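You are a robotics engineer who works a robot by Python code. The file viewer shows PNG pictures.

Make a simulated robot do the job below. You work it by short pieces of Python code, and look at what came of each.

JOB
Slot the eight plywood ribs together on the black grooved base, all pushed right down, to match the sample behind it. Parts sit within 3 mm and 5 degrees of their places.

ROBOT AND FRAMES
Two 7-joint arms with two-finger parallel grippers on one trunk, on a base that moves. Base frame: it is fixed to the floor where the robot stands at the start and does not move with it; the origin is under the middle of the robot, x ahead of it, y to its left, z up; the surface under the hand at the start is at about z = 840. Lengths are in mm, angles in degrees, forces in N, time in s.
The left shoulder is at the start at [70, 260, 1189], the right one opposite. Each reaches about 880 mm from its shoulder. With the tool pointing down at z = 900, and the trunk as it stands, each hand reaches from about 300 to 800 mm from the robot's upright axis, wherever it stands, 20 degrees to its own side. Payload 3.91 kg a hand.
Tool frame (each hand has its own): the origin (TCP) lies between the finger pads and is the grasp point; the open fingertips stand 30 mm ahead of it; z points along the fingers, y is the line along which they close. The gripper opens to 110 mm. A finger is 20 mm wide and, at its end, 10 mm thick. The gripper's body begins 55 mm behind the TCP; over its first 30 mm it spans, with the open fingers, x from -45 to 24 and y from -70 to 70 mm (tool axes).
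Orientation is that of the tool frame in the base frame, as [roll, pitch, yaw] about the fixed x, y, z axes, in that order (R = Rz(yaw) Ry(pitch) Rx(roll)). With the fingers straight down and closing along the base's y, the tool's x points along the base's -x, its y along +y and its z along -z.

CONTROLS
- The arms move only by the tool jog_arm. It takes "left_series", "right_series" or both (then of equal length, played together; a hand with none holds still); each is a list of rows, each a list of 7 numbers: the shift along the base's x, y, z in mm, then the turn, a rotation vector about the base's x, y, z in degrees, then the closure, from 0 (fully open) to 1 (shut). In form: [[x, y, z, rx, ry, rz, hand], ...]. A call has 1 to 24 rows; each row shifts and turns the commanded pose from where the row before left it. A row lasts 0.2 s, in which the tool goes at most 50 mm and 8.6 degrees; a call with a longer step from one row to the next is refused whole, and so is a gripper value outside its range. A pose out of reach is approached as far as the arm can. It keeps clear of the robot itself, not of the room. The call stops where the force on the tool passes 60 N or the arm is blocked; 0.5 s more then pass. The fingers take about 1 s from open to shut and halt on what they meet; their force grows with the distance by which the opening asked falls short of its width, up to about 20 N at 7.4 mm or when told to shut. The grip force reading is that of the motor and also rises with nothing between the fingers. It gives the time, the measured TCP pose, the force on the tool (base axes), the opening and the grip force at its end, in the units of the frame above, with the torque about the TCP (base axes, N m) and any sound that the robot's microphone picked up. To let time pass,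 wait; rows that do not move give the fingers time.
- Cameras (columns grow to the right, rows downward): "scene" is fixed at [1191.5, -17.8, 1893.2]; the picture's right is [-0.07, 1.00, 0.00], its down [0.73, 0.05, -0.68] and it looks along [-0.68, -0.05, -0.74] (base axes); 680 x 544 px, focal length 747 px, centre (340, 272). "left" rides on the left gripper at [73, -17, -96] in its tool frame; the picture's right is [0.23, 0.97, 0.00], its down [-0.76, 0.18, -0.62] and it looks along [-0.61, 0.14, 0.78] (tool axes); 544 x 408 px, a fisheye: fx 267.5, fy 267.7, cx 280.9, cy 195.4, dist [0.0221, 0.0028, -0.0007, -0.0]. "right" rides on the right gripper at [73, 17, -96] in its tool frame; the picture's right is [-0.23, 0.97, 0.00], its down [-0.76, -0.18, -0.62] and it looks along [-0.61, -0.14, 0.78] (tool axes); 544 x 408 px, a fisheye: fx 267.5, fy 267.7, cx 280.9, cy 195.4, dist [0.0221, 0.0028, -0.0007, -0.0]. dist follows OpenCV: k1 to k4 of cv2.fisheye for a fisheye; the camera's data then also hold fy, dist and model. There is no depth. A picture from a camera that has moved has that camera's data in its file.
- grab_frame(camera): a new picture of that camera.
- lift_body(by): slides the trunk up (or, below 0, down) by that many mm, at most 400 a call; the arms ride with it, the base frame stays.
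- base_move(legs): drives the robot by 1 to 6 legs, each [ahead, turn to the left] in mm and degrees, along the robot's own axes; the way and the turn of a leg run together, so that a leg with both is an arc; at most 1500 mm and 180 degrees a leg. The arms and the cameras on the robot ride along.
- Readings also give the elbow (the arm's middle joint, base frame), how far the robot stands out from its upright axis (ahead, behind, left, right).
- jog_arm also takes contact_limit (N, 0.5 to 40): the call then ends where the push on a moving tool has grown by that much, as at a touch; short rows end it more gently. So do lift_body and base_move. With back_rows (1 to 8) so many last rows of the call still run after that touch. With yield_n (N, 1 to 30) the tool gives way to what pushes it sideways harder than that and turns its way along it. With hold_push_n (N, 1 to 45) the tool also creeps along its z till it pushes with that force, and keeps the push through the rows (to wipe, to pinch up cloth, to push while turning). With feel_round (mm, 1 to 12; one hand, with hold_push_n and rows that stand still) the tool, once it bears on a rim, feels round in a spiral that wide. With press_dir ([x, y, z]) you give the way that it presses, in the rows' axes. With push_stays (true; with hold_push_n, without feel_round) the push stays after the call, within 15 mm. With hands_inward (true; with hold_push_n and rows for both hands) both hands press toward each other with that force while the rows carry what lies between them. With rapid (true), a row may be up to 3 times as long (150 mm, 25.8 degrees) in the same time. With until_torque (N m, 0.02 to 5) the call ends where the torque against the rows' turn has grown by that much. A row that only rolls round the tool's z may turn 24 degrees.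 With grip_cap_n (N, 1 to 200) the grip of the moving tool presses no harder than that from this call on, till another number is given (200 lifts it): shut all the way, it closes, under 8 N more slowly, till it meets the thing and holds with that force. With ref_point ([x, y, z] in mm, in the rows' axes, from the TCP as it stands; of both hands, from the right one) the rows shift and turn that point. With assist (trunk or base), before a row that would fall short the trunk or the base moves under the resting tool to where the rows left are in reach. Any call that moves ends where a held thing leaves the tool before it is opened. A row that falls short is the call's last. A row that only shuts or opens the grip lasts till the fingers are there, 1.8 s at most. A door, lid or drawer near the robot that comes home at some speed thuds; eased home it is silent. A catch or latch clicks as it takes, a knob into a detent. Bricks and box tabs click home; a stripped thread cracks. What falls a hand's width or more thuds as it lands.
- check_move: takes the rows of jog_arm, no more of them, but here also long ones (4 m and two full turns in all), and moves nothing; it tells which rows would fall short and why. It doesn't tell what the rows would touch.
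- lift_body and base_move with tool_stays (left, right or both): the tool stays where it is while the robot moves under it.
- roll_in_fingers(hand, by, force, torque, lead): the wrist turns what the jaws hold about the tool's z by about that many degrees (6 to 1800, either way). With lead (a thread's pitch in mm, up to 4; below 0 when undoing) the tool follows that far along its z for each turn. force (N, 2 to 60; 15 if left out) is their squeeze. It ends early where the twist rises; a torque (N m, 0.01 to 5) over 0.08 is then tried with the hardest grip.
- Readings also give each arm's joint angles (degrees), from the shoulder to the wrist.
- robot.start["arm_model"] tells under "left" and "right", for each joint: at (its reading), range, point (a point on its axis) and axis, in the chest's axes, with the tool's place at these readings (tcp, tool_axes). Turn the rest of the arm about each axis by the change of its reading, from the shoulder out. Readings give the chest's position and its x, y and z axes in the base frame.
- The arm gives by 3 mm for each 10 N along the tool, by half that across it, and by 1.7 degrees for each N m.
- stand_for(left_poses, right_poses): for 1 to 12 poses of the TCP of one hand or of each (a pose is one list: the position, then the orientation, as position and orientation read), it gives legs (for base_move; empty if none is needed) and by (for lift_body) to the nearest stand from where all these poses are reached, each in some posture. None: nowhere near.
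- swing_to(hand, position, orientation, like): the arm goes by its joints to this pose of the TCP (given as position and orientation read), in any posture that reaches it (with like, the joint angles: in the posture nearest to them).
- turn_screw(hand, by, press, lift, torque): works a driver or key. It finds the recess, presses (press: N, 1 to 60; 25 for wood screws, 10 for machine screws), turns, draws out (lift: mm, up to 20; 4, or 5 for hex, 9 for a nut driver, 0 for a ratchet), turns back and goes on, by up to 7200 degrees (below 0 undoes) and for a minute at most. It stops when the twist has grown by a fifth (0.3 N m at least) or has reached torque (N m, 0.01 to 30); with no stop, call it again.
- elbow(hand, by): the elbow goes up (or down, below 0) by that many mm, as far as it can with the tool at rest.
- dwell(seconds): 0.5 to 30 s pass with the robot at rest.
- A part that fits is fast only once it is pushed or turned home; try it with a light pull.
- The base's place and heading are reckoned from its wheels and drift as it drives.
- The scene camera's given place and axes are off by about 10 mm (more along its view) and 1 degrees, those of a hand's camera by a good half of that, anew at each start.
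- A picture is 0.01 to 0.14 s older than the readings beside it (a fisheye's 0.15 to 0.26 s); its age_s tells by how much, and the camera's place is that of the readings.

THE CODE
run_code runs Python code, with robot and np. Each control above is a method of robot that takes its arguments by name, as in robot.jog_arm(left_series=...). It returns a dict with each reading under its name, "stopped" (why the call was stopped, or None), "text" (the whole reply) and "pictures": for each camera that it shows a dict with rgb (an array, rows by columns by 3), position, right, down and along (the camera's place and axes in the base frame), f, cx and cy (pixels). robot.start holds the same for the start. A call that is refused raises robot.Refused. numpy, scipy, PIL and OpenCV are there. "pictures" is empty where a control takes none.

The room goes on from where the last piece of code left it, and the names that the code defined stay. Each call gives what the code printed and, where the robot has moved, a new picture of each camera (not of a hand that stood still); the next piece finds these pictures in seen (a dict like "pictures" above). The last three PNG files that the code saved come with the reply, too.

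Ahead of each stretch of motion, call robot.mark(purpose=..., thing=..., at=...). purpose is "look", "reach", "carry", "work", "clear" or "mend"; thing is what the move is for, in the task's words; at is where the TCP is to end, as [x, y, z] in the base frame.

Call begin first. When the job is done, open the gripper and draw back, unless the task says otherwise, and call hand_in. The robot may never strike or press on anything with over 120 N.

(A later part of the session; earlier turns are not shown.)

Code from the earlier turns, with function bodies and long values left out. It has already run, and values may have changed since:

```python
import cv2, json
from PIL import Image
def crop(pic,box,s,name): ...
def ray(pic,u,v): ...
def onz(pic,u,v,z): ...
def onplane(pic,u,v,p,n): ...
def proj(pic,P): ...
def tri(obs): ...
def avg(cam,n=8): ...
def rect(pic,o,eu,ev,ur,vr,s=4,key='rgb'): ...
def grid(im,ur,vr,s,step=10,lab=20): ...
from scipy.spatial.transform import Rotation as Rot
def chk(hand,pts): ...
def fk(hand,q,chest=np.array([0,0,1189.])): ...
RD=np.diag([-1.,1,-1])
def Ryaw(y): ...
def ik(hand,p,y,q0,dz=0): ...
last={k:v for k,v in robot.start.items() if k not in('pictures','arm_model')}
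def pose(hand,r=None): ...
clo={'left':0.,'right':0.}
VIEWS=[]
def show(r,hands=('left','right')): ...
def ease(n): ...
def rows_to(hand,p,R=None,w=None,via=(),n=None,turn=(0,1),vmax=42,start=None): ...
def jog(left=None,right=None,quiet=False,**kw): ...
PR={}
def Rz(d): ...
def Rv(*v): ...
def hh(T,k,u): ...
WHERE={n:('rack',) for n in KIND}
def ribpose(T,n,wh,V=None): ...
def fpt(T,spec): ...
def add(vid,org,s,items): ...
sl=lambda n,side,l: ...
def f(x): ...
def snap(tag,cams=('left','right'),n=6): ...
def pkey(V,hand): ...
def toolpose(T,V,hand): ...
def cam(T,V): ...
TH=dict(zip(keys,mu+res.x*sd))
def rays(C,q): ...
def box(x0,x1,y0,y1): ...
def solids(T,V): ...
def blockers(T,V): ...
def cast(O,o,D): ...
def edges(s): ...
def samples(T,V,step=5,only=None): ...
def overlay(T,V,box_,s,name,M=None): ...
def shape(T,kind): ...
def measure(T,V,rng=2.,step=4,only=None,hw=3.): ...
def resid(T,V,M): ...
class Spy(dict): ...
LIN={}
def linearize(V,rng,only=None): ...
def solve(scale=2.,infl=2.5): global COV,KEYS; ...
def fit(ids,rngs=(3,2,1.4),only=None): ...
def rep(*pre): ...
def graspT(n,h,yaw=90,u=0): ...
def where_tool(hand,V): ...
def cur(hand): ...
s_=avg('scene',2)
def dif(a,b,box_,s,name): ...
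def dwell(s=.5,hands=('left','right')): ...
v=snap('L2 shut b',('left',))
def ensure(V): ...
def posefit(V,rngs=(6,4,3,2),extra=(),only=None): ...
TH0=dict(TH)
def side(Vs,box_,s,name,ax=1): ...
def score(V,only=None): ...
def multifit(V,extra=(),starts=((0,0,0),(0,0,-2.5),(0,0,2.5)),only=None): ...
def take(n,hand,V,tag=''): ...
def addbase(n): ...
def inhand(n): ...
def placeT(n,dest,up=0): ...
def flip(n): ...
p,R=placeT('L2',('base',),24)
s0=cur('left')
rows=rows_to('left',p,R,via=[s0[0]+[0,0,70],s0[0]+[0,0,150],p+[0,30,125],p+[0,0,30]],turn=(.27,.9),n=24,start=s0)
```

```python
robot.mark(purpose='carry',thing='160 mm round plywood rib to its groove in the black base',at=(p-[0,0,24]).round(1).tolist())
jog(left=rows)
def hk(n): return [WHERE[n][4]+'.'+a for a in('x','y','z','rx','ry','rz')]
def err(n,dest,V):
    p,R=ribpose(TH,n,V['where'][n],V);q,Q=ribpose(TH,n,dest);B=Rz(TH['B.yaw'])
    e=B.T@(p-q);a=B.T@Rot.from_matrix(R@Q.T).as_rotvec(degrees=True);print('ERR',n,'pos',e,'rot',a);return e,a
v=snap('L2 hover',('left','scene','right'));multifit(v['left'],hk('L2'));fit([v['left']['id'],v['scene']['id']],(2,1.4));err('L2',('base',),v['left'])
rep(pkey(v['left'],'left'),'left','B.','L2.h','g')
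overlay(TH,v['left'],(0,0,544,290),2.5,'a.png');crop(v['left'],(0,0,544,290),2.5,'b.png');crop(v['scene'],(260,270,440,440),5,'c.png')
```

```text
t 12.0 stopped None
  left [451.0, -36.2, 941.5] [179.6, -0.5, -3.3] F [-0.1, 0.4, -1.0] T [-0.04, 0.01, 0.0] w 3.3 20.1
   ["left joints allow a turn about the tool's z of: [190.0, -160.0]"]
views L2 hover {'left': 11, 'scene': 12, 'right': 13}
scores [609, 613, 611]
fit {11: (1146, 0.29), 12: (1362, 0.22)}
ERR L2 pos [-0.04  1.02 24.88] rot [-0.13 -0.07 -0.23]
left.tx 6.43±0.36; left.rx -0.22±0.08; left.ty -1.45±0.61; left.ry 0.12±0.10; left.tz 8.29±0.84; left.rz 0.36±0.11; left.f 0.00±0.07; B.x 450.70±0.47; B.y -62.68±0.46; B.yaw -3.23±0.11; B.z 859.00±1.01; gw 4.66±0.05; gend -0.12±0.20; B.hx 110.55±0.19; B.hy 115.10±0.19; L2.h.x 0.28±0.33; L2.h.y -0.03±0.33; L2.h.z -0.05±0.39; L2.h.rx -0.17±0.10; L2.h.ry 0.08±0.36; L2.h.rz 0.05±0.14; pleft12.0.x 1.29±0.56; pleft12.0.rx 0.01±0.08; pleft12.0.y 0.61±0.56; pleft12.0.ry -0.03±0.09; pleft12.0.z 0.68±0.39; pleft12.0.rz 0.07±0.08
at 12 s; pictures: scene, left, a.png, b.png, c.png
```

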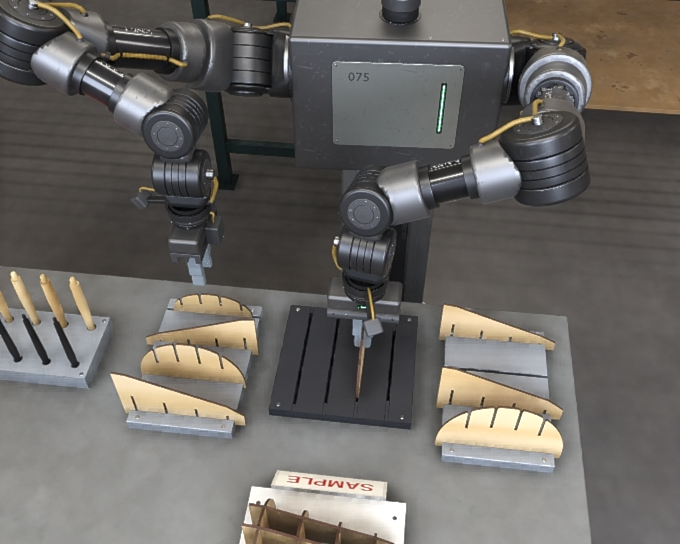

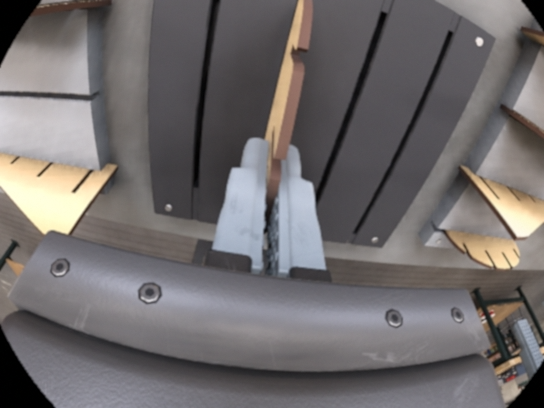

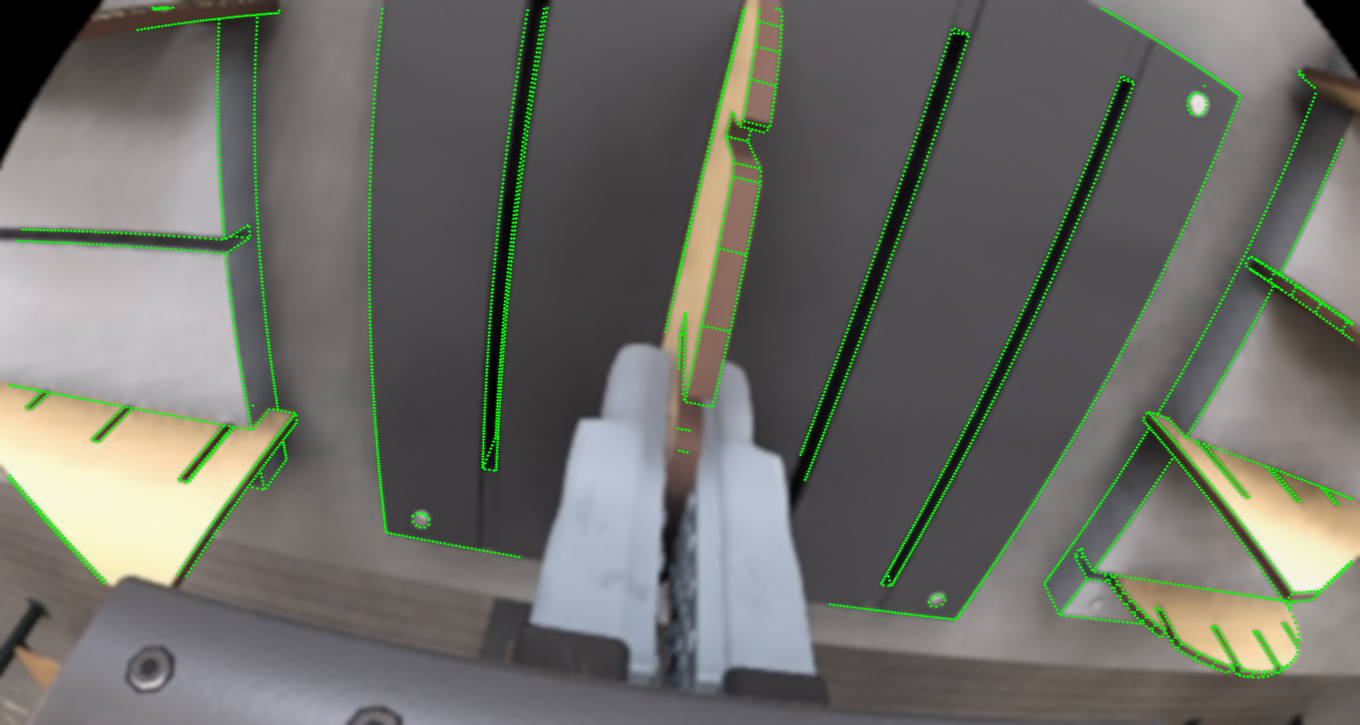

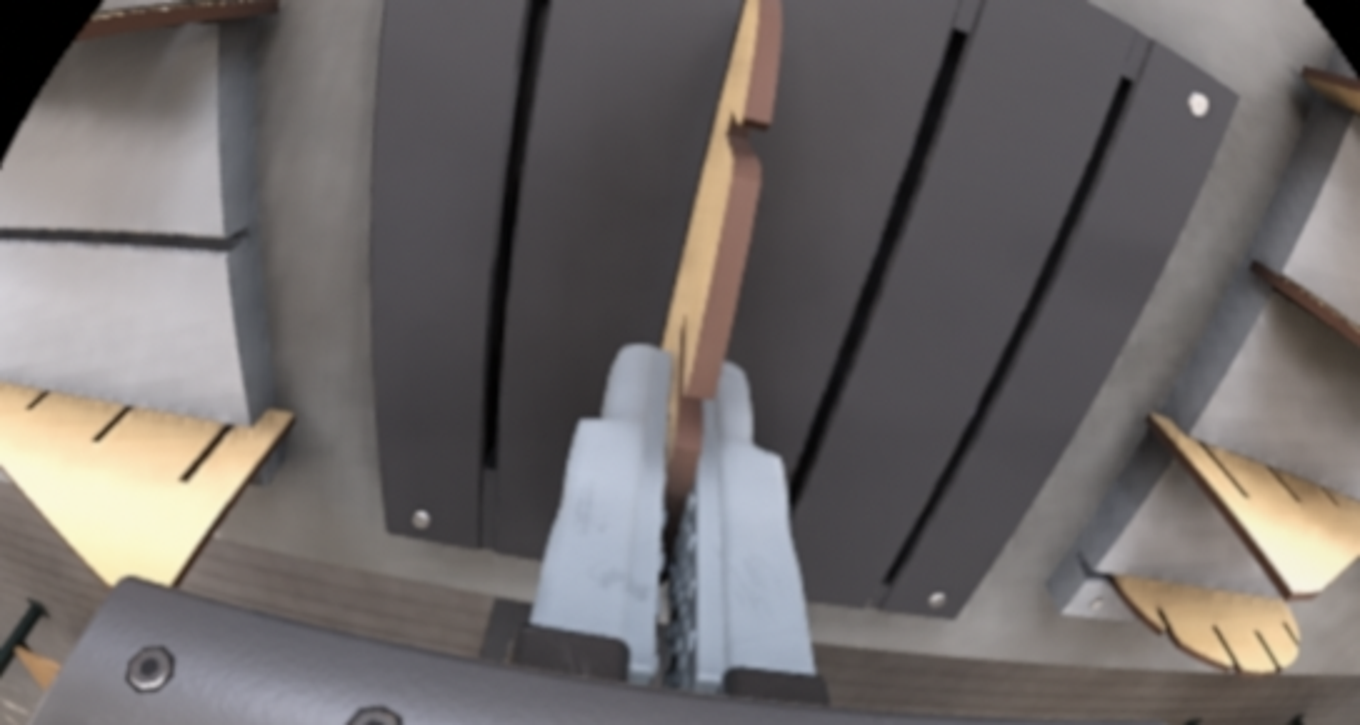

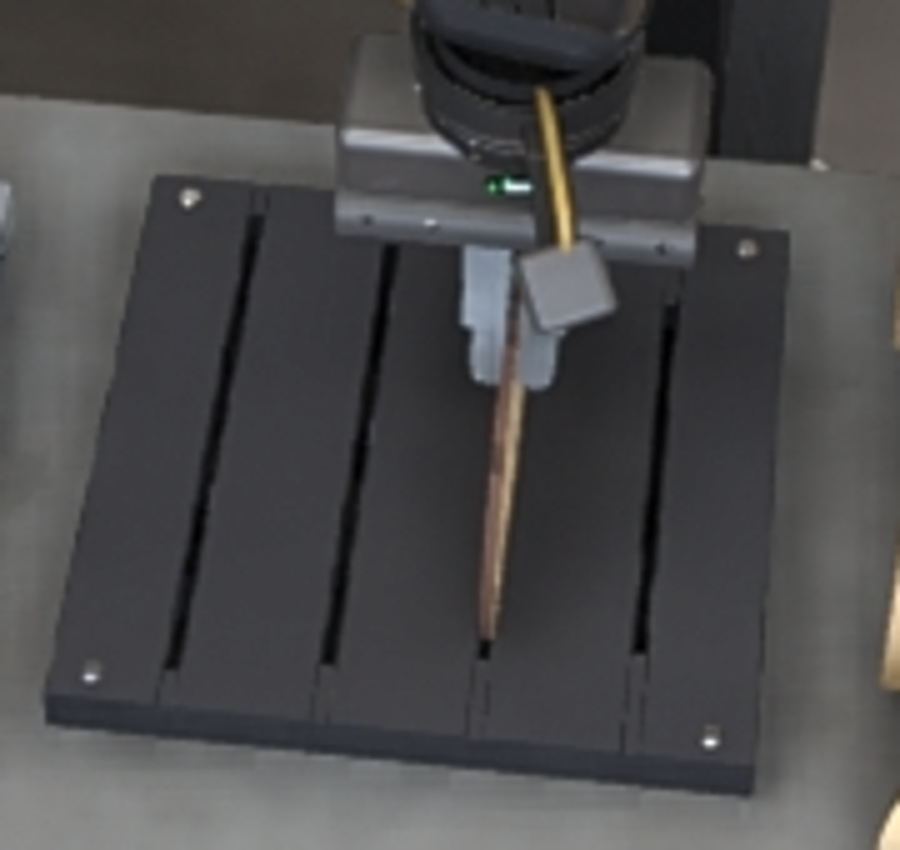

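```python
for c in('left','right'):
    for k,s in(('cx',1.),('cy',1.),('k1',.3),('asp',.1)): PR[c+'.'+k]=(0,s);TH[c+'.'+k]=0.
    PR[c+'.f']=(0,.4)
_cam0=cam
def cam(T,V):
    o=_cam0(T,V);c=V['cam']
    if c!='scene': o['dist']=o['dist']+[T[c+'.k1']/100,0,0,0];o['fy']*=1+T[c+'.asp']/100
    return o
TH['ch']=2.2;PR['ch']=(2,1)
ALL=[0,1,2,6,7,8,10,11,12]
del LIN[3],LIN[9]
fit(ALL,(3,2,1.4,1.4));err('L2',('base',),v['left']);rep()
overlay(TH,v['left'],(0,0,544,290),2.5,'a.png')
def resplot(i,name,s=2.5,g=12):
    V=VIEWS[i];L=LIN[i];im=np.array(Image.fromarray(V['rgb']).resize((int(V['rgb'].shape[1]*s),int(V['rgb'].shape[0]*s)),Image.BICUBIC))
    for q,n,r in zip(L['M']['q'],L['M']['nr'],L['r']):
        cv2.line(im,tuple((q*s).astype(int).tolist()),tuple((q*s+n*r*g*s).astype(int).tolist()),(0,255,0),1,cv2.LINE_AA);cv2.circle(im,tuple((q*s).astype(int).tolist()),1,(255,0,0),-1)
    Image.fromarray(im[:int(300*s)] if V['cam']!='scene' else im[int(270*s):int(490*s),int(90*s):int(590*s)]).save(name)
resplot(11,'b.png');resplot(0,'c.png')
```

```text
fit {0: (1163, 0.22), 1: (603, 0.16), 2: (1505, 0.19), 6: (699, 0.17), 7: (708, 0.18), 8: (795, 0.2), 10: (703, 0.26), 11: (1131, 0.26), 12: (1362, 0.21)}
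ERR L2 pos [ 0.08  1.02 24.96] rot [-0.04 -0.13 -0.19]
scene.tx -7.30±1.71; scene.rx 0.06±0.04; scene.ty 5.82±1.17; scene.ry 0.09±0.08; scene.tz -6.95±2.68; scene.rz 0.31±0.08; scene.f -0.01±0.14; left.tx 6.50±0.38; left.rx -0.25±0.11; left.ty -1.38±0.62; left.ry 0.25±0.13; left.tz 8.07±0.85; left.rz 0.33±0.12; left.f 0.06±0.10; right.tx 1.08±0.97; right.rx 0.43±0.19; right.ty -1.06±1.11; right.ry 0.12±0.21; right.tz 2.52±1.28; right.rz 0.16±0.16; right.f -0.06±0.22; B.x 450.74±0.49; B.y -62.73±0.48; B.yaw -3.22±0.11; RL.x 494.99±0.55; RL.y 185.79±0.54; RL.yaw -3.25±0.11; RR.x 467.22±0.79; RR.y -314.54±0.73; RR.yaw -3.18±0.11; B.z 858.62±1.04; rack.z 859.14±1.04; table.z 839.89±1.05; t 3.94±0.02; sw 4.54±0.04; gw 4.52±0.05; rgw 4.48±0.04; rdepth 14.19±0.14; tab 14.14±0.25; pa 36.06±0.07; pb 50.12±0.09; a0 96.35±0.19; da 7.97±0.06; H0 110.80±0.35; dH 20.02±0.06; wl 96.50±0.17; gend -0.08±0.20; rack.hw 85.40±0.15; rack.hl 130.72±0.23; rack.p 70.21±0.12; B.hx 110.62±0.20; B.hy 115.10±0.20; bolt 100.39±0.22; boltz 0.83±0.23; ch 1.29±0.17; chd 3.73±0.65; sc -0.03±0.15; wt.hi 111.62±0.51; wt.lo 27.23±0.38; ws.hi 94.81±0.25; ws.lo 18.91±0.47; wtop -0.01±0.26; L4.rack.u 0.15±0.09; L4.rack.n -0.07±0.11; L4.rack.lean -0.06±0.08; L4.rack.yaw -0.05±0.04; R3.rack.u 0.01±0.09; R3.rack.n -0.01±0.11; R3.rack.lean -0.11±0.09; R3.rack.yaw -0.00±0.04; L2.rack.u 0.11±0.11; L2.rack.n -0.02±0.09; L2.rack.lean -0.15±0.08; L2.rack.yaw -0.09±0.03; R1.rack.u -0.07±0.15; R1.rack.n -0.08±0.12; R1.rack.lean -0.29±0.14; R1.rack.yaw -0.01±0.04; R4.rack.u 0.13±0.12; R4.rack.n -0.16±0.12; R4.rack.lean -0.07±0.10; R4.rack.yaw 0.04±0.04; L3.rack.u 0.15±0.08; L3.rack.n -0.04±0.08; L3.rack.lean -0.02±0.07; L3.rack.yaw 0.00±0.04; R2.rack.u -0.13±0.12; R2.rack.n -0.20±0.09; R2.rack.lean -0.04±0.10; R2.rack.yaw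 0.00±0.04; L1.rack.u -0.04±0.07; L1.rack.n -0.01±0.08; L1.rack.lean -0.13±0.08; L1.rack.yaw 0.00±0.04; boltr 3.60±0.10; bolty 100.23±0.21; wl2 102.18±0.26; pleft0.0.x -0.49±0.65; pleft0.0.rx -0.06±0.10; pleft0.0.y 0.30±0.63; pleft0.0.ry 0.03±0.11; pleft0.0.z 0.22±0.57; pleft0.0.rz -0.12±0.09; pright0.0.x 0.21±0.92; pright0.0.rx 0.02±0.15; pright0.0.y -0.45±0.91; pright0.0.ry -0.04±0.15; pright0.0.z -0.15±0.75; pright0.0.rz 0.04±0.14; pleft4.0.x -0.38±0.50; pleft4.0.rx -0.02±0.10; pleft4.0.y 0.90±0.50; pleft4.0.ry -0.01±0.09; pleft4.0.z -0.04±0.45; pleft4.0.rz 0.07±0.09; pright4.0.x -0.49±0.91; pright4.0.rx -0.07±0.15; pright4.0.y -0.15±0.92; pright4.0.ry 0.01±0.15; pright4.0.z 0.05±0.74; pright4.0.rz -0.04±0.14; pleft5.6.x -0.60±0.50; pleft5.6.rx 0.10±0.09; pleft5.6.y -0.30±0.49; pleft5.6.ry -0.13±0.09; pleft5.6.z 1.29±0.46; pleft5.6.rz -0.05±0.09; pleft6.3.x 0.00±1.00; pleft6.3.rx 0.00±0.20; pleft6.3.y 0.00±1.00; pleft6.3.ry 0.00±0.20; pleft6.3.z 0.00±1.00; pleft6.3.rz 0.00±0.20; pleft6.8.x 0.35±0.50; pleft6.8.rx -0.01±0.09; pleft6.8.y -0.76±0.49; pleft6.8.ry 0.23±0.09; pleft6.8.z -1.69±0.46; pleft6.8.rz 0.02±0.09; pleft3.5.x 0.00±1.00; pleft3.5.rx 0.00±0.20; pleft3.5.y 0.00±1.00; pleft3.5.ry 0.00±0.20; pleft3.5.z 0.00±1.00; pleft3.5.rz 0.00±0.20; L2.h.x 0.33±0.34; L2.h.y 0.01±0.33; L2.h.z -0.06±0.39; L2.h.rx -0.07±0.11; L2.h.ry 0.13±0.36; L2.h.rz -0.01±0.15; L2.base.u 0.00±0.40; L2.base.n 0.00±0.30; L2.base.z 0.00±0.70; L2.base.yaw 0.00±0.20; L2.base.lean 0.00±1.00; L2.base.pitch 0.00±0.40; pleft12.0.x 1.33±0.58; pleft12.0.rx -0.00±0.09; pleft12.0.y 0.48±0.58; pleft12.0.ry -0.05±0.10; pleft12.0.z 0.33±0.46; pleft12.0.rz 0.06±0.09; left.cx 0.76±0.45; left.cy 0.25±0.39; left.k1 0.04±0.05; left.asp -0.05±0.04; right.cx -0.13±0.78; right.cy 0.25±0.67; right.k1 -0.01±0.10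; right.asp -0.05±0.06
at 12 s; pictures: a.png, b.png, c.png
```

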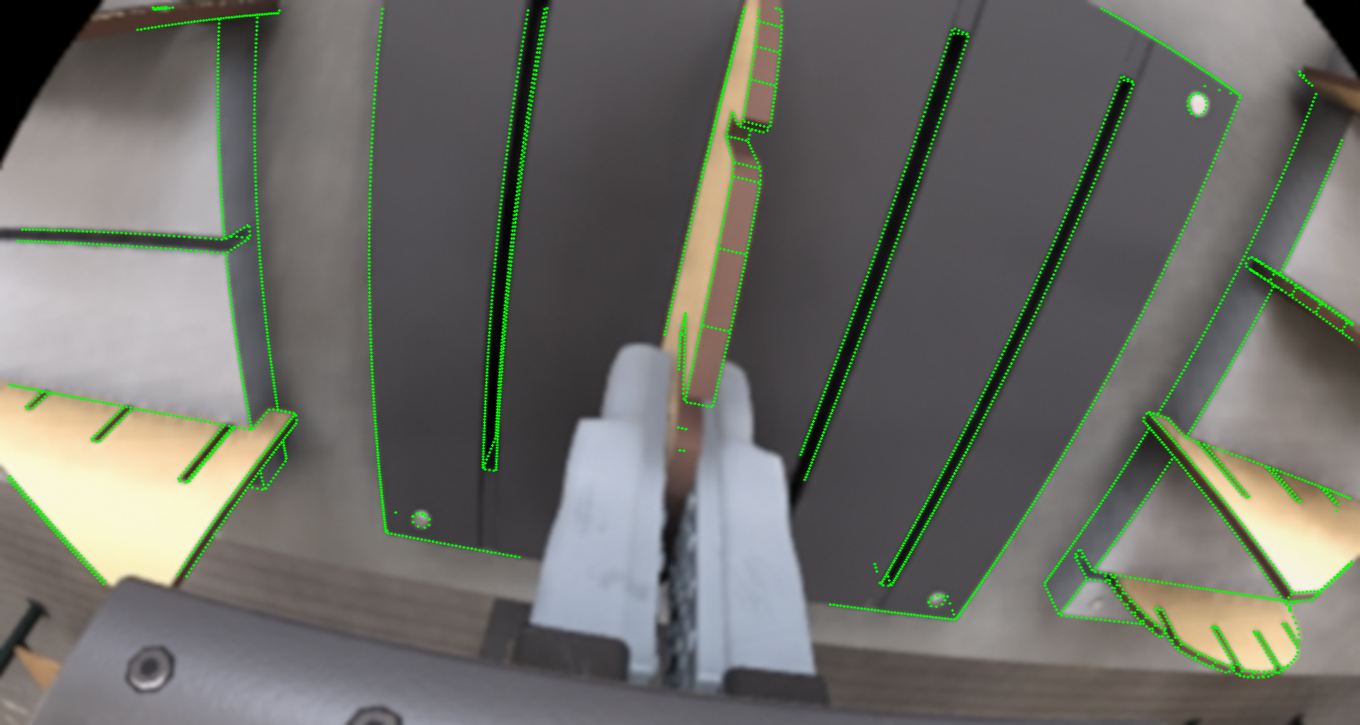

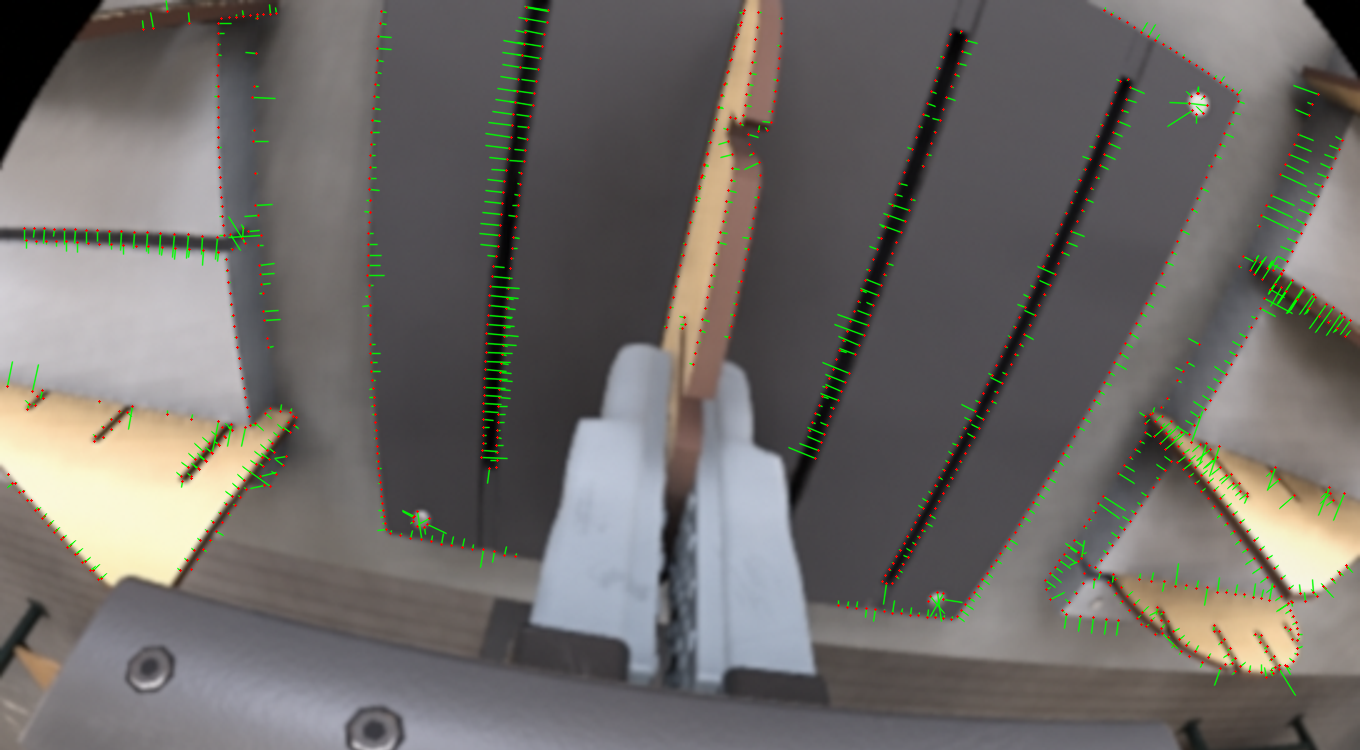

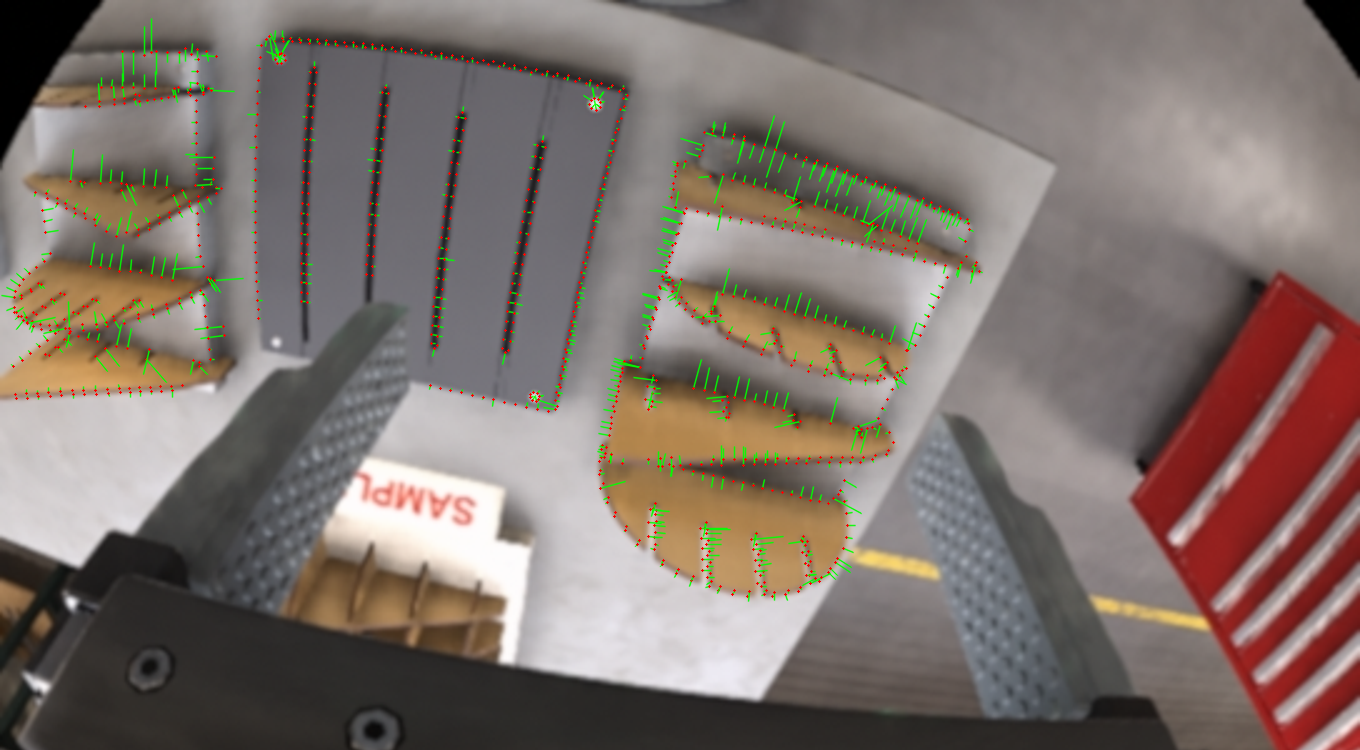

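```python
def corr(n,dest,V,up):
    hand=WHERE[n][1];p,R=placeT(n,dest,up);pt,Rt=toolpose(TH,V,hand)
    return p-pt,Rot.from_matrix(R@Rt.T).as_rotvec(degrees=True)
def look(n,dest,tag,cams=None,multi=True):
    hand=WHERE[n][1];v=snap(tag,cams or (hand,'scene'))
    for c,V in v.items():
        if c!='scene': multifit(V,hk(n) if c==hand else ())
    fit([V['id'] for V in v.values()],(2,1.4));e=err(n,dest,v[hand]);print('  tool',where_tool(hand,v[hand]),'slip',np.array([TH[k] for k in hk(n)]))
    return v
dp,rv=corr('L2',('base',),v['left'],17);print(dp,rv)
jog(left=[[*(dp*a),*(rv*a),1] for a in(.4,.4,.2)])
v=look('L2',('base',),'L2 mouth')
```

```text
[ 0.03 -1.07 -7.96] [0.05 0.13 0.19]
t 13.0 stopped None
  left [451.7, -37.3, 934.9] [179.7, -0.3, -2.8] F [0.6, -0.6, -0.8] T [0.0, 0.0, -0.01] w 3.3 20.0
   ["left joints allow a turn about the tool's z of: [190.0, -160.0]"]
views L2 mouth {'left': 14, 'scene': 15}
scores [655, 655, 594]
fit {14: (1131, 0.25), 15: (1353, 0.2)}
ERR L2 pos [ 0.84  0.37 17.63] rot [-0.06 -0.17  0.36]
  tool (array([452.58, -36.58, 934.18]), array([  0.28,   0.25, 177.22])) slip [ 0.5  -0.04 -0.07 -0.09  0.18 -0.03]
at 13 s; pictures: scene, left
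```

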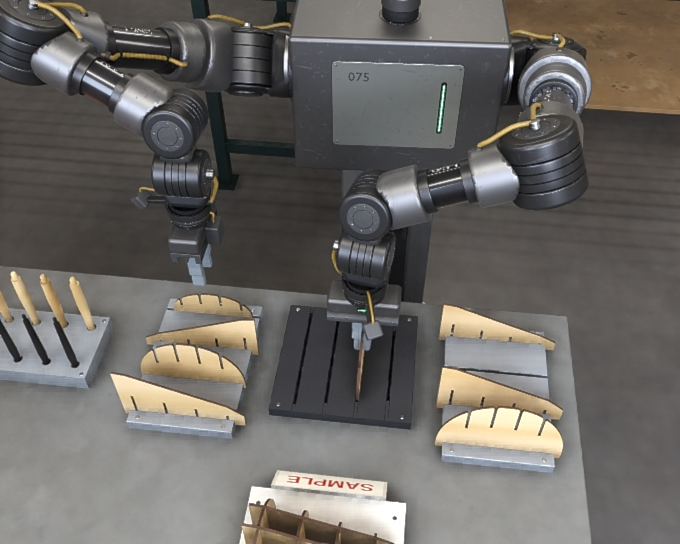

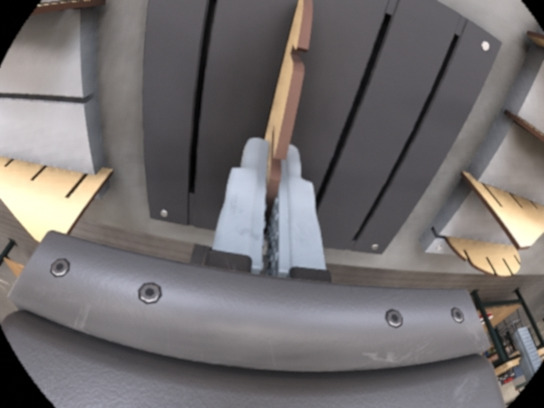

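```python
def lower(n,dest,V,to=-1.,g=.6,step=2.5,lim=8,nc=1):
    dp,rv=corr(n,dest,V,to);k=int(np.ceil(-dp[2]/step));hand=WHERE[n][1]
    rows=[[0,0,dp[2]/k,0,0,0,1] for _ in range(k)]
    for i in range(nc): rows[i][:2]=(dp[:2]*g/nc).tolist();rows[i][3:6]=(rv*g/nc).tolist()
    return jog(**{hand:rows},contact_limit=lim)
lower('L2',('base',),v['left'])
v=look('L2',('base',),'L2 in')
crop(v['scene'],(260,270,440,440),5,'c.png')
```

```text
t 15.4 stopped stopped in row 8 (left hand): the force on the tool changed by as much as was asked; the commanded pose now lies on the row's line, as far along as the tool got
  left [451.9, -37.3, 918.6] [179.8, -0.3, -3.1] F [0.9, 1.3, 0.4] T [0.06, -0.01, -0.02] w 3.3 19.9
   ["left joints allow a turn about the tool's z of: [190.0, -160.0]", "stopped in row 8 (left hand): the force on the tool changed by as much as was asked; the commanded pose now lies on the row's line, as far along as the tool got"]
views L2 in {'left': 16, 'scene': 17}
scores [650, 650, 650]
fit {16: (1109, 0.26), 17: (1333, 0.2)}
ERR L2 pos [ 0.22 -0.09  1.82] rot [ 0.04 -0.16 -0.11]
  tool (array([451.88, -37.16, 918.2 ]), array([  0.18,   0.27, 176.74])) slip [ 0.52 -0.06 -0.08 -0.09  0.16 -0.05]
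at 15 s; pictures: scene, left, c.png
```

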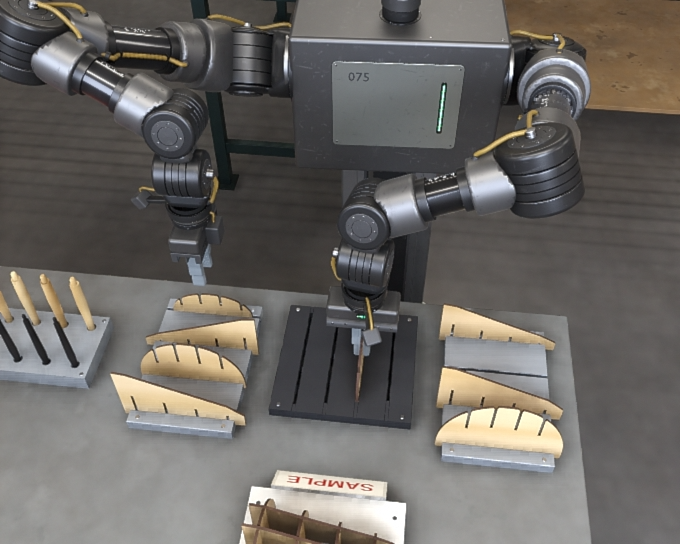

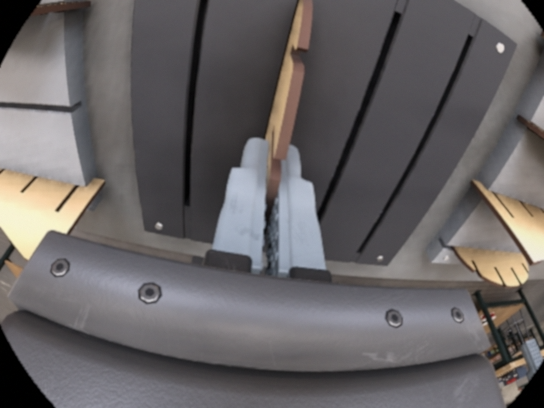

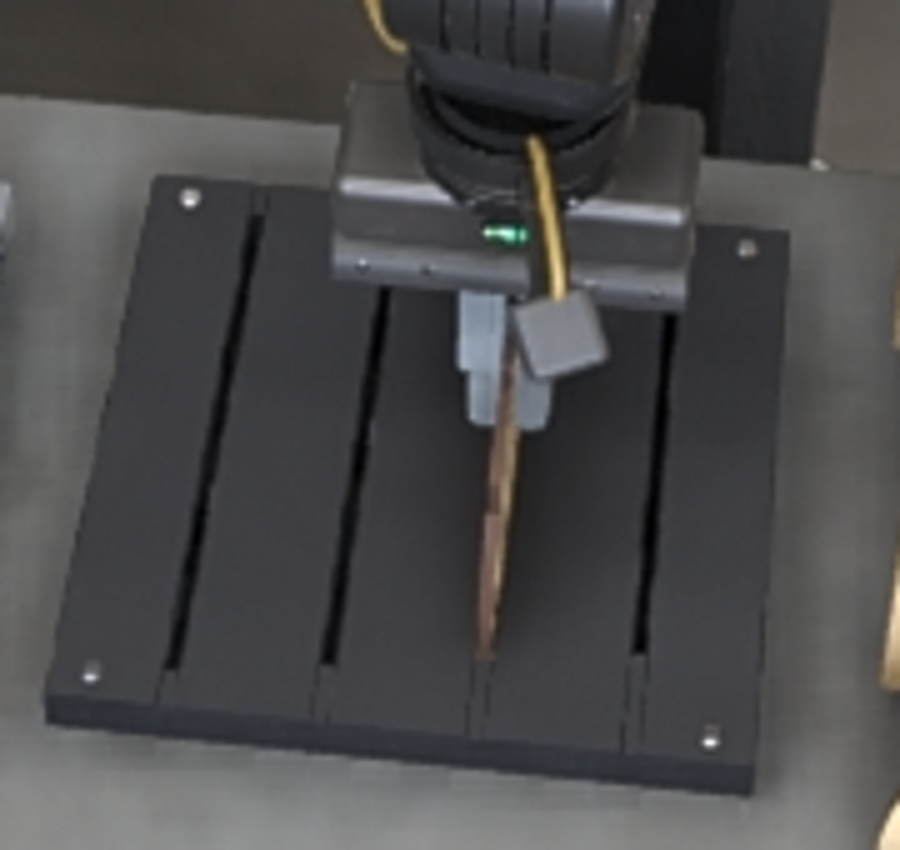

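```python
robot.mark(purpose='work',thing='press the round rib right down in its groove',at=[452,-37,916.5])
jog(left=[[0,0,-3,0,0,0,1],[0,0,-2.5,0,0,0,1],[0,0,0,0,0,0,1]])
v=look('L2',('base',),'L2 pressed',('left',))
```

```text
t 16.1 stopped None
  left [451.9, -37.4, 918.4] [179.9, -0.5, -3.2] F [1.3, 1.9, 15.2] T [0.14, -0.01, -0.01] w 3.3 20.0
   ["left joints allow a turn about the tool's z of: [190.0, -160.0]"]
views L2 pressed {'left': 18}
scores [661, 661, 661]
fit {18: (1109, 0.24)}
ERR L2 pos [ 0.25 -0.09  1.93] rot [-0.01 -0.18 -0.09]
  tool (array([451.86, -37.15, 918.21]), array([  0.24,   0.31, 176.74])) slip [ 0.54 -0.08 -0.08 -0.08  0.13 -0.06]
at 16 s; pictures: scene
```

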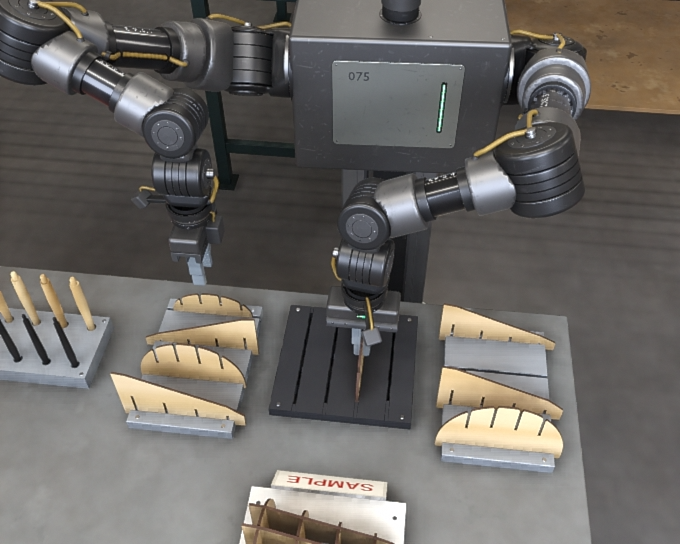

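```python
_ribpose0=ribpose
def inhandT(T,wh):
    _,hand,n,gv,k,F=wh;Vg=VIEWS[gv];p,R=_ribpose0(T,n,Vg['where'][n],Vg);pt,Rt=toolpose(T,Vg,hand);D=Rv(T[k+'.rx'],T[k+'.ry'],T[k+'.rz'])
    return D@Rt.T@(p-pt)+[T[k+'.x'],T[k+'.y'],T[k+'.z']],D@Rt.T@R@F
def ribpose(T,n,wh,V=None):
    if wh[0]!='hand': return _ribpose0(T,n,wh,V)
    p0,R0_=inhandT(T,wh);p,R=toolpose(T,V,wh[1]);return p+R@p0,R@R0_
def inhand(n): return inhandT(TH,WHERE[n])
def take(n,hand,V,flip=False,tag=''):
    k=n+'.h'+tag
    for a,s in dict(x=.3,y=.4,z=.3,rx=.5,ry=.3,rz=.3).items(): PR[k+'.'+a]=(0,s);TH[k+'.'+a]=0.
    WHERE[n]=('hand',hand,n,V['id'],k,np.diag([-1.,1,-1]) if flip else np.eye(3));p0,R0_=inhand(n)
    print('in hand',p0,Rot.from_matrix(R0_@np.round(R0_).T).as_rotvec(degrees=True))
take('L2','left',VIEWS[10],True)
for V in VIEWS[11:]: V['where']['L2']=WHERE['L2']
del LIN[15],LIN[18],LIN[14]
fit([11,12,16,17],(3,2,1.4));err('L2',('base',),VIEWS[16]);rep('L2.h','B.','rack.z','left','tab','rdepth');print(inhand('L2')[0])
overlay(TH,VIEWS[16],(0,0,544,290),2.5,'a.png')
```

```text
in hand [-0.54  0.43 74.65] [ 0.44 -0.31  0.13]
fit {11: (1084, 0.25), 12: (1326, 0.2), 16: (1085, 0.26), 17: (1305, 0.2)}
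ERR L2 pos [ 0.06 -0.15 -0.04] rot [ 0.11 -0.19 -0.15]
left.tx 6.56±0.52; left.rx -0.22±0.10; left.ty -0.80±1.42; left.ry 0.26±0.13; left.tz 6.28±1.74; left.rz 0.31±0.12; left.f 0.09±0.09; B.x 450.77±0.47; B.y -62.97±0.46; B.yaw -3.20±0.12; B.z 860.50±2.16; rack.z 861.05±2.16; table.z 841.84±2.16; rdepth 14.19±0.12; tab 14.12±0.24; B.hx 110.56±0.20; B.hy 115.00±0.20; L2.h.x 0.02±0.15; L2.h.y 0.02±0.07; L2.h.z -0.24±0.28; L2.h.rx -0.11±0.09; L2.h.ry 0.18±0.27; L2.h.rz -0.00±0.08; left.cx 0.73±0.40; left.cy 0.07±0.35; left.k1 0.07±0.05; left.asp -0.04±0.04
[ 0.37  0.6  71.78]
at 16 s; pictures: a.png
```

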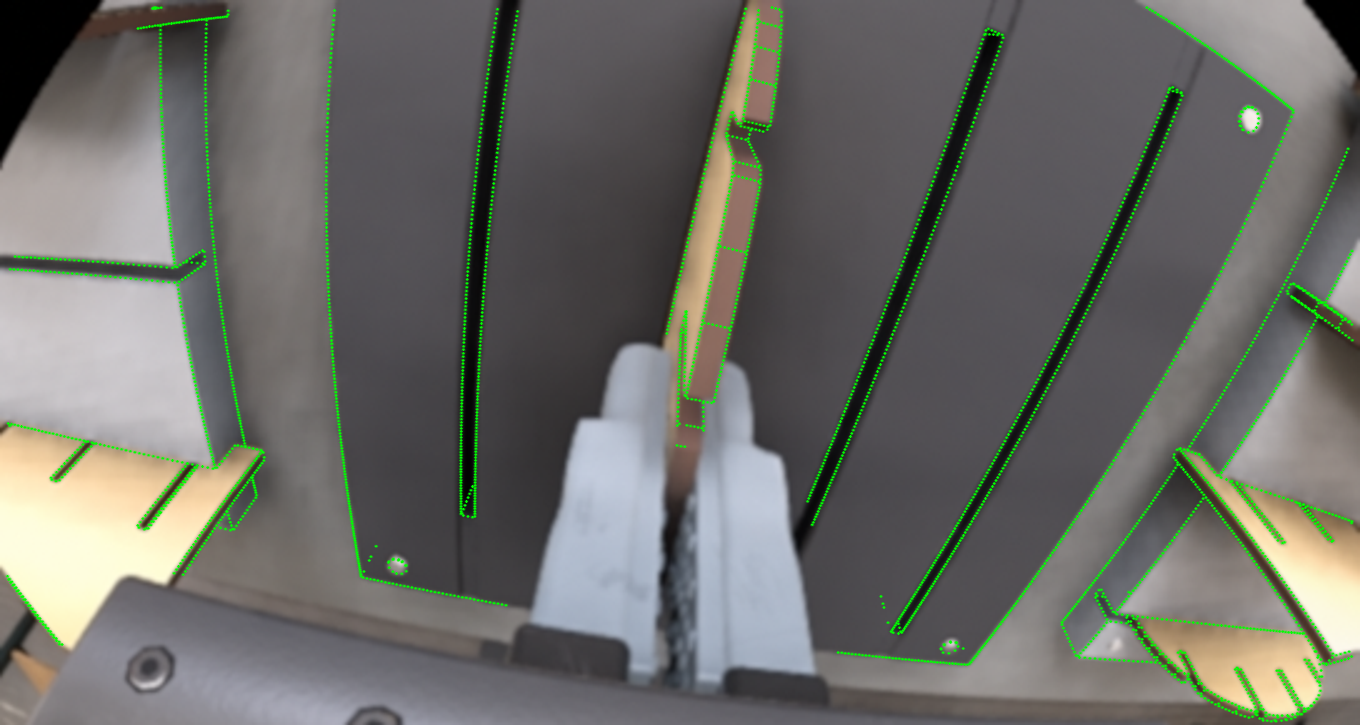

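```python
def lin_fn(name,fn,sg):
    T=Spy(TH);T.used=set();r0=fn(T);ks=sorted(T.used);J=[]
    for k in ks:
        T2=dict(TH);T2[k]+=1e-3;J.append((fn(T2)-r0)/1e-3)
    LIN[name]=dict(M=dict(sg=np.array(sg)),r0=r0,J=np.array(J).T,ks=ks,x0=np.array([TH[k] for k in ks]))
def centred(n):
    wh=WHERE[n]
    def fn(T):
        p0,R0_=inhandT(T,wh);nn=R0_[:,2]*np.sign(R0_[1,2]);return np.tile([(p0-[0,0,10])@nn,np.degrees(nn[0]),np.degrees(nn[2])],40)
    lin_fn('c'+wh[4],fn,np.tile([.5,.35,.45],40));solve()
centred('L2');print(inhand('L2')[0]);rep('left','B.')
def release(n,dest,back=4,w=18):
    hand=WHERE[n][1];robot.mark(purpose='clear',thing='let go of the seated plywood rib',at=last[hand+'_position'])
    jog(**{hand:[[0,0,back,0,0,0,1],[0,0,0,0,0,0,1-w/110]]});WHERE[n]=dest
release('L2',('base',))
s0=cur('left');p,R=graspT('L4',112,270);ph=p+[0,0,80]
l=rows_to('left',ph,R,28,via=[s0[0]+[0,0,50],s0[0]+[0,0,125]],turn=(.17,1),n=19,start=s0)
pr,Rr=graspT('R1',52,90)
r_=[[0,0,0,0,0,0,clo['right']]]*12+rows_to('right',pr,Rr,18,n=7,start=cur('right'))
print(np.cumsum(np.array(l),0)[:8,:6].round(0),robot.check_move(left_series=l,right_series=r_)['text'])
robot.mark(purpose='reach',thing='smallest round rib (right hand) and largest round rib (left hand)',at=pr.round(1).tolist())
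jog(l,r_)
v=snap('R1 pre',('left','right','scene'));multifit(v['left']);multifit(v['right']);fit([V['id'] for V in v.values()],(2,1.4))
print(where_tool('right',v['right']),graspT('R1',52)[0]);rep('L2.base','left','right',pkey(v['left'],'left'),pkey(v['left'],'right'))
overlay(TH,v['left'],(0,0,544,290),2.5,'a.png');overlay(TH,v['right'],(0,0,544,290),2.5,'b.png')
```

```text
[ 0.43 -0.11 71.68]
left.tx 5.69±0.27; left.rx -0.23±0.10; left.ty -0.96±1.42; left.ry 0.29±0.11; left.tz 6.17±1.74; left.rz 0.33±0.10; left.f 0.10±0.09; B.x 451.10±0.44; B.y -62.82±0.46; B.yaw -3.22±0.10; B.z 860.57±2.16; B.hx 110.52±0.19; B.hy 114.95±0.20; left.cx 0.62±0.40; left.cy 0.03±0.35; left.k1 0.06±0.05; left.asp -0.03±0.04
t 16.8 stopped None
  left [450.4, -38.5, 916.7] [179.8, 0.0, -3.3] F [-0.2, 0.7, -0.2] T [0.0, 0.02, 0.01] w 18.4 0.1
   ["left joints allow a turn about the tool's z of: [190.0, -160.0]"]
[[  0.   0.   8.   0.   0.   0.]
 [  0.   0.  20.   0.   0.   0.]
 [  0.   0.  35.   0.   0.   0.]
 [  0.   0.  52.   0.   0.   0.]
 [  0.   0.  72.   0.   0.   3.]
 [  1.   1.  94.   0.   0.  10.]
 [ 10.  15. 110.   0.   0.  17.]
 [ 24.  35. 118.   0.   0.  24.]] every row is in reach
t 21.1 stopped None
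  left [601.3, 180.7, 1040.1] [180.0, 0.1, 86.9] F [0.9, -0.4, 0.1] T [0.01, -0.02, -0.01] w 27.1 0.1
  right [361.9, -305.3, 898.3] [-180.0, 0.0, -93.4] F [-0.6, 0.1, -0.4] T [0.0, 0.03, 0.0] w 18.0 0.2
   ["left joints allow a turn about the tool's z of: [240.0, -110.0]", "right joints allow a turn about the tool's z of: [80.0, -260.0]"]
views R1 pre {'left': 19, 'right': 20, 'scene': 21}
scores [381, 381, 369]
scores [176, 172, 329]
fit {19: (703, 0.27), 20: (595, 0.22), 21: (1208, 0.19)}
(array([ 361.81, -306.2 ,  899.38]), array([-0.09,  0.04, 86.7 ])) [ 362.06 -308.34  898.91]
left.tx 5.64±0.26; left.rx -0.21±0.09; left.ty -0.98±1.40; left.ry 0.26±0.11; left.tz 6.45±1.73; left.rz 0.37±0.09; left.f 0.09±0.08; right.tx 1.28±0.83; right.rx 0.47±0.16; right.ty 0.43±1.51; right.ry 0.14±0.17; right.tz 0.52±1.84; right.rz 0.14±0.13; right.f 0.07±0.18; L2.base.u -0.24±0.28; L2.base.n -0.05±0.24; L2.base.z 0.67±0.43; L2.base.yaw 0.01±0.12; L2.base.lean 0.27±0.23; L2.base.pitch -0.07±0.30; left.cx 0.40±0.37; left.cy -0.10±0.33; left.k1 0.03±0.04; left.asp -0.03±0.04; right.cx 0.25±0.66; right.cy 0.45±0.59; right.k1 -0.02±0.08; right.asp -0.05±0.06; pleft21.1.x 0.71±0.52; pleft21.1.rx 0.05±0.09; pleft21.1.y -0.12±0.69; pleft21.1.ry -0.27±0.08; pleft21.1.z -0.81±0.42; pleft21.1.rz -0.17±0.08; pright21.1.x -0.09±0.67; pright21.1.rx -0.11±0.12; pright21.1.y -0.90±0.67; pright21.1.ry -0.07±0.13; pright21.1.z 1.08±0.63; pright21.1.rz -0.04±0.12
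at 21 s; pictures: scene, right, left, a.png, b.png
```

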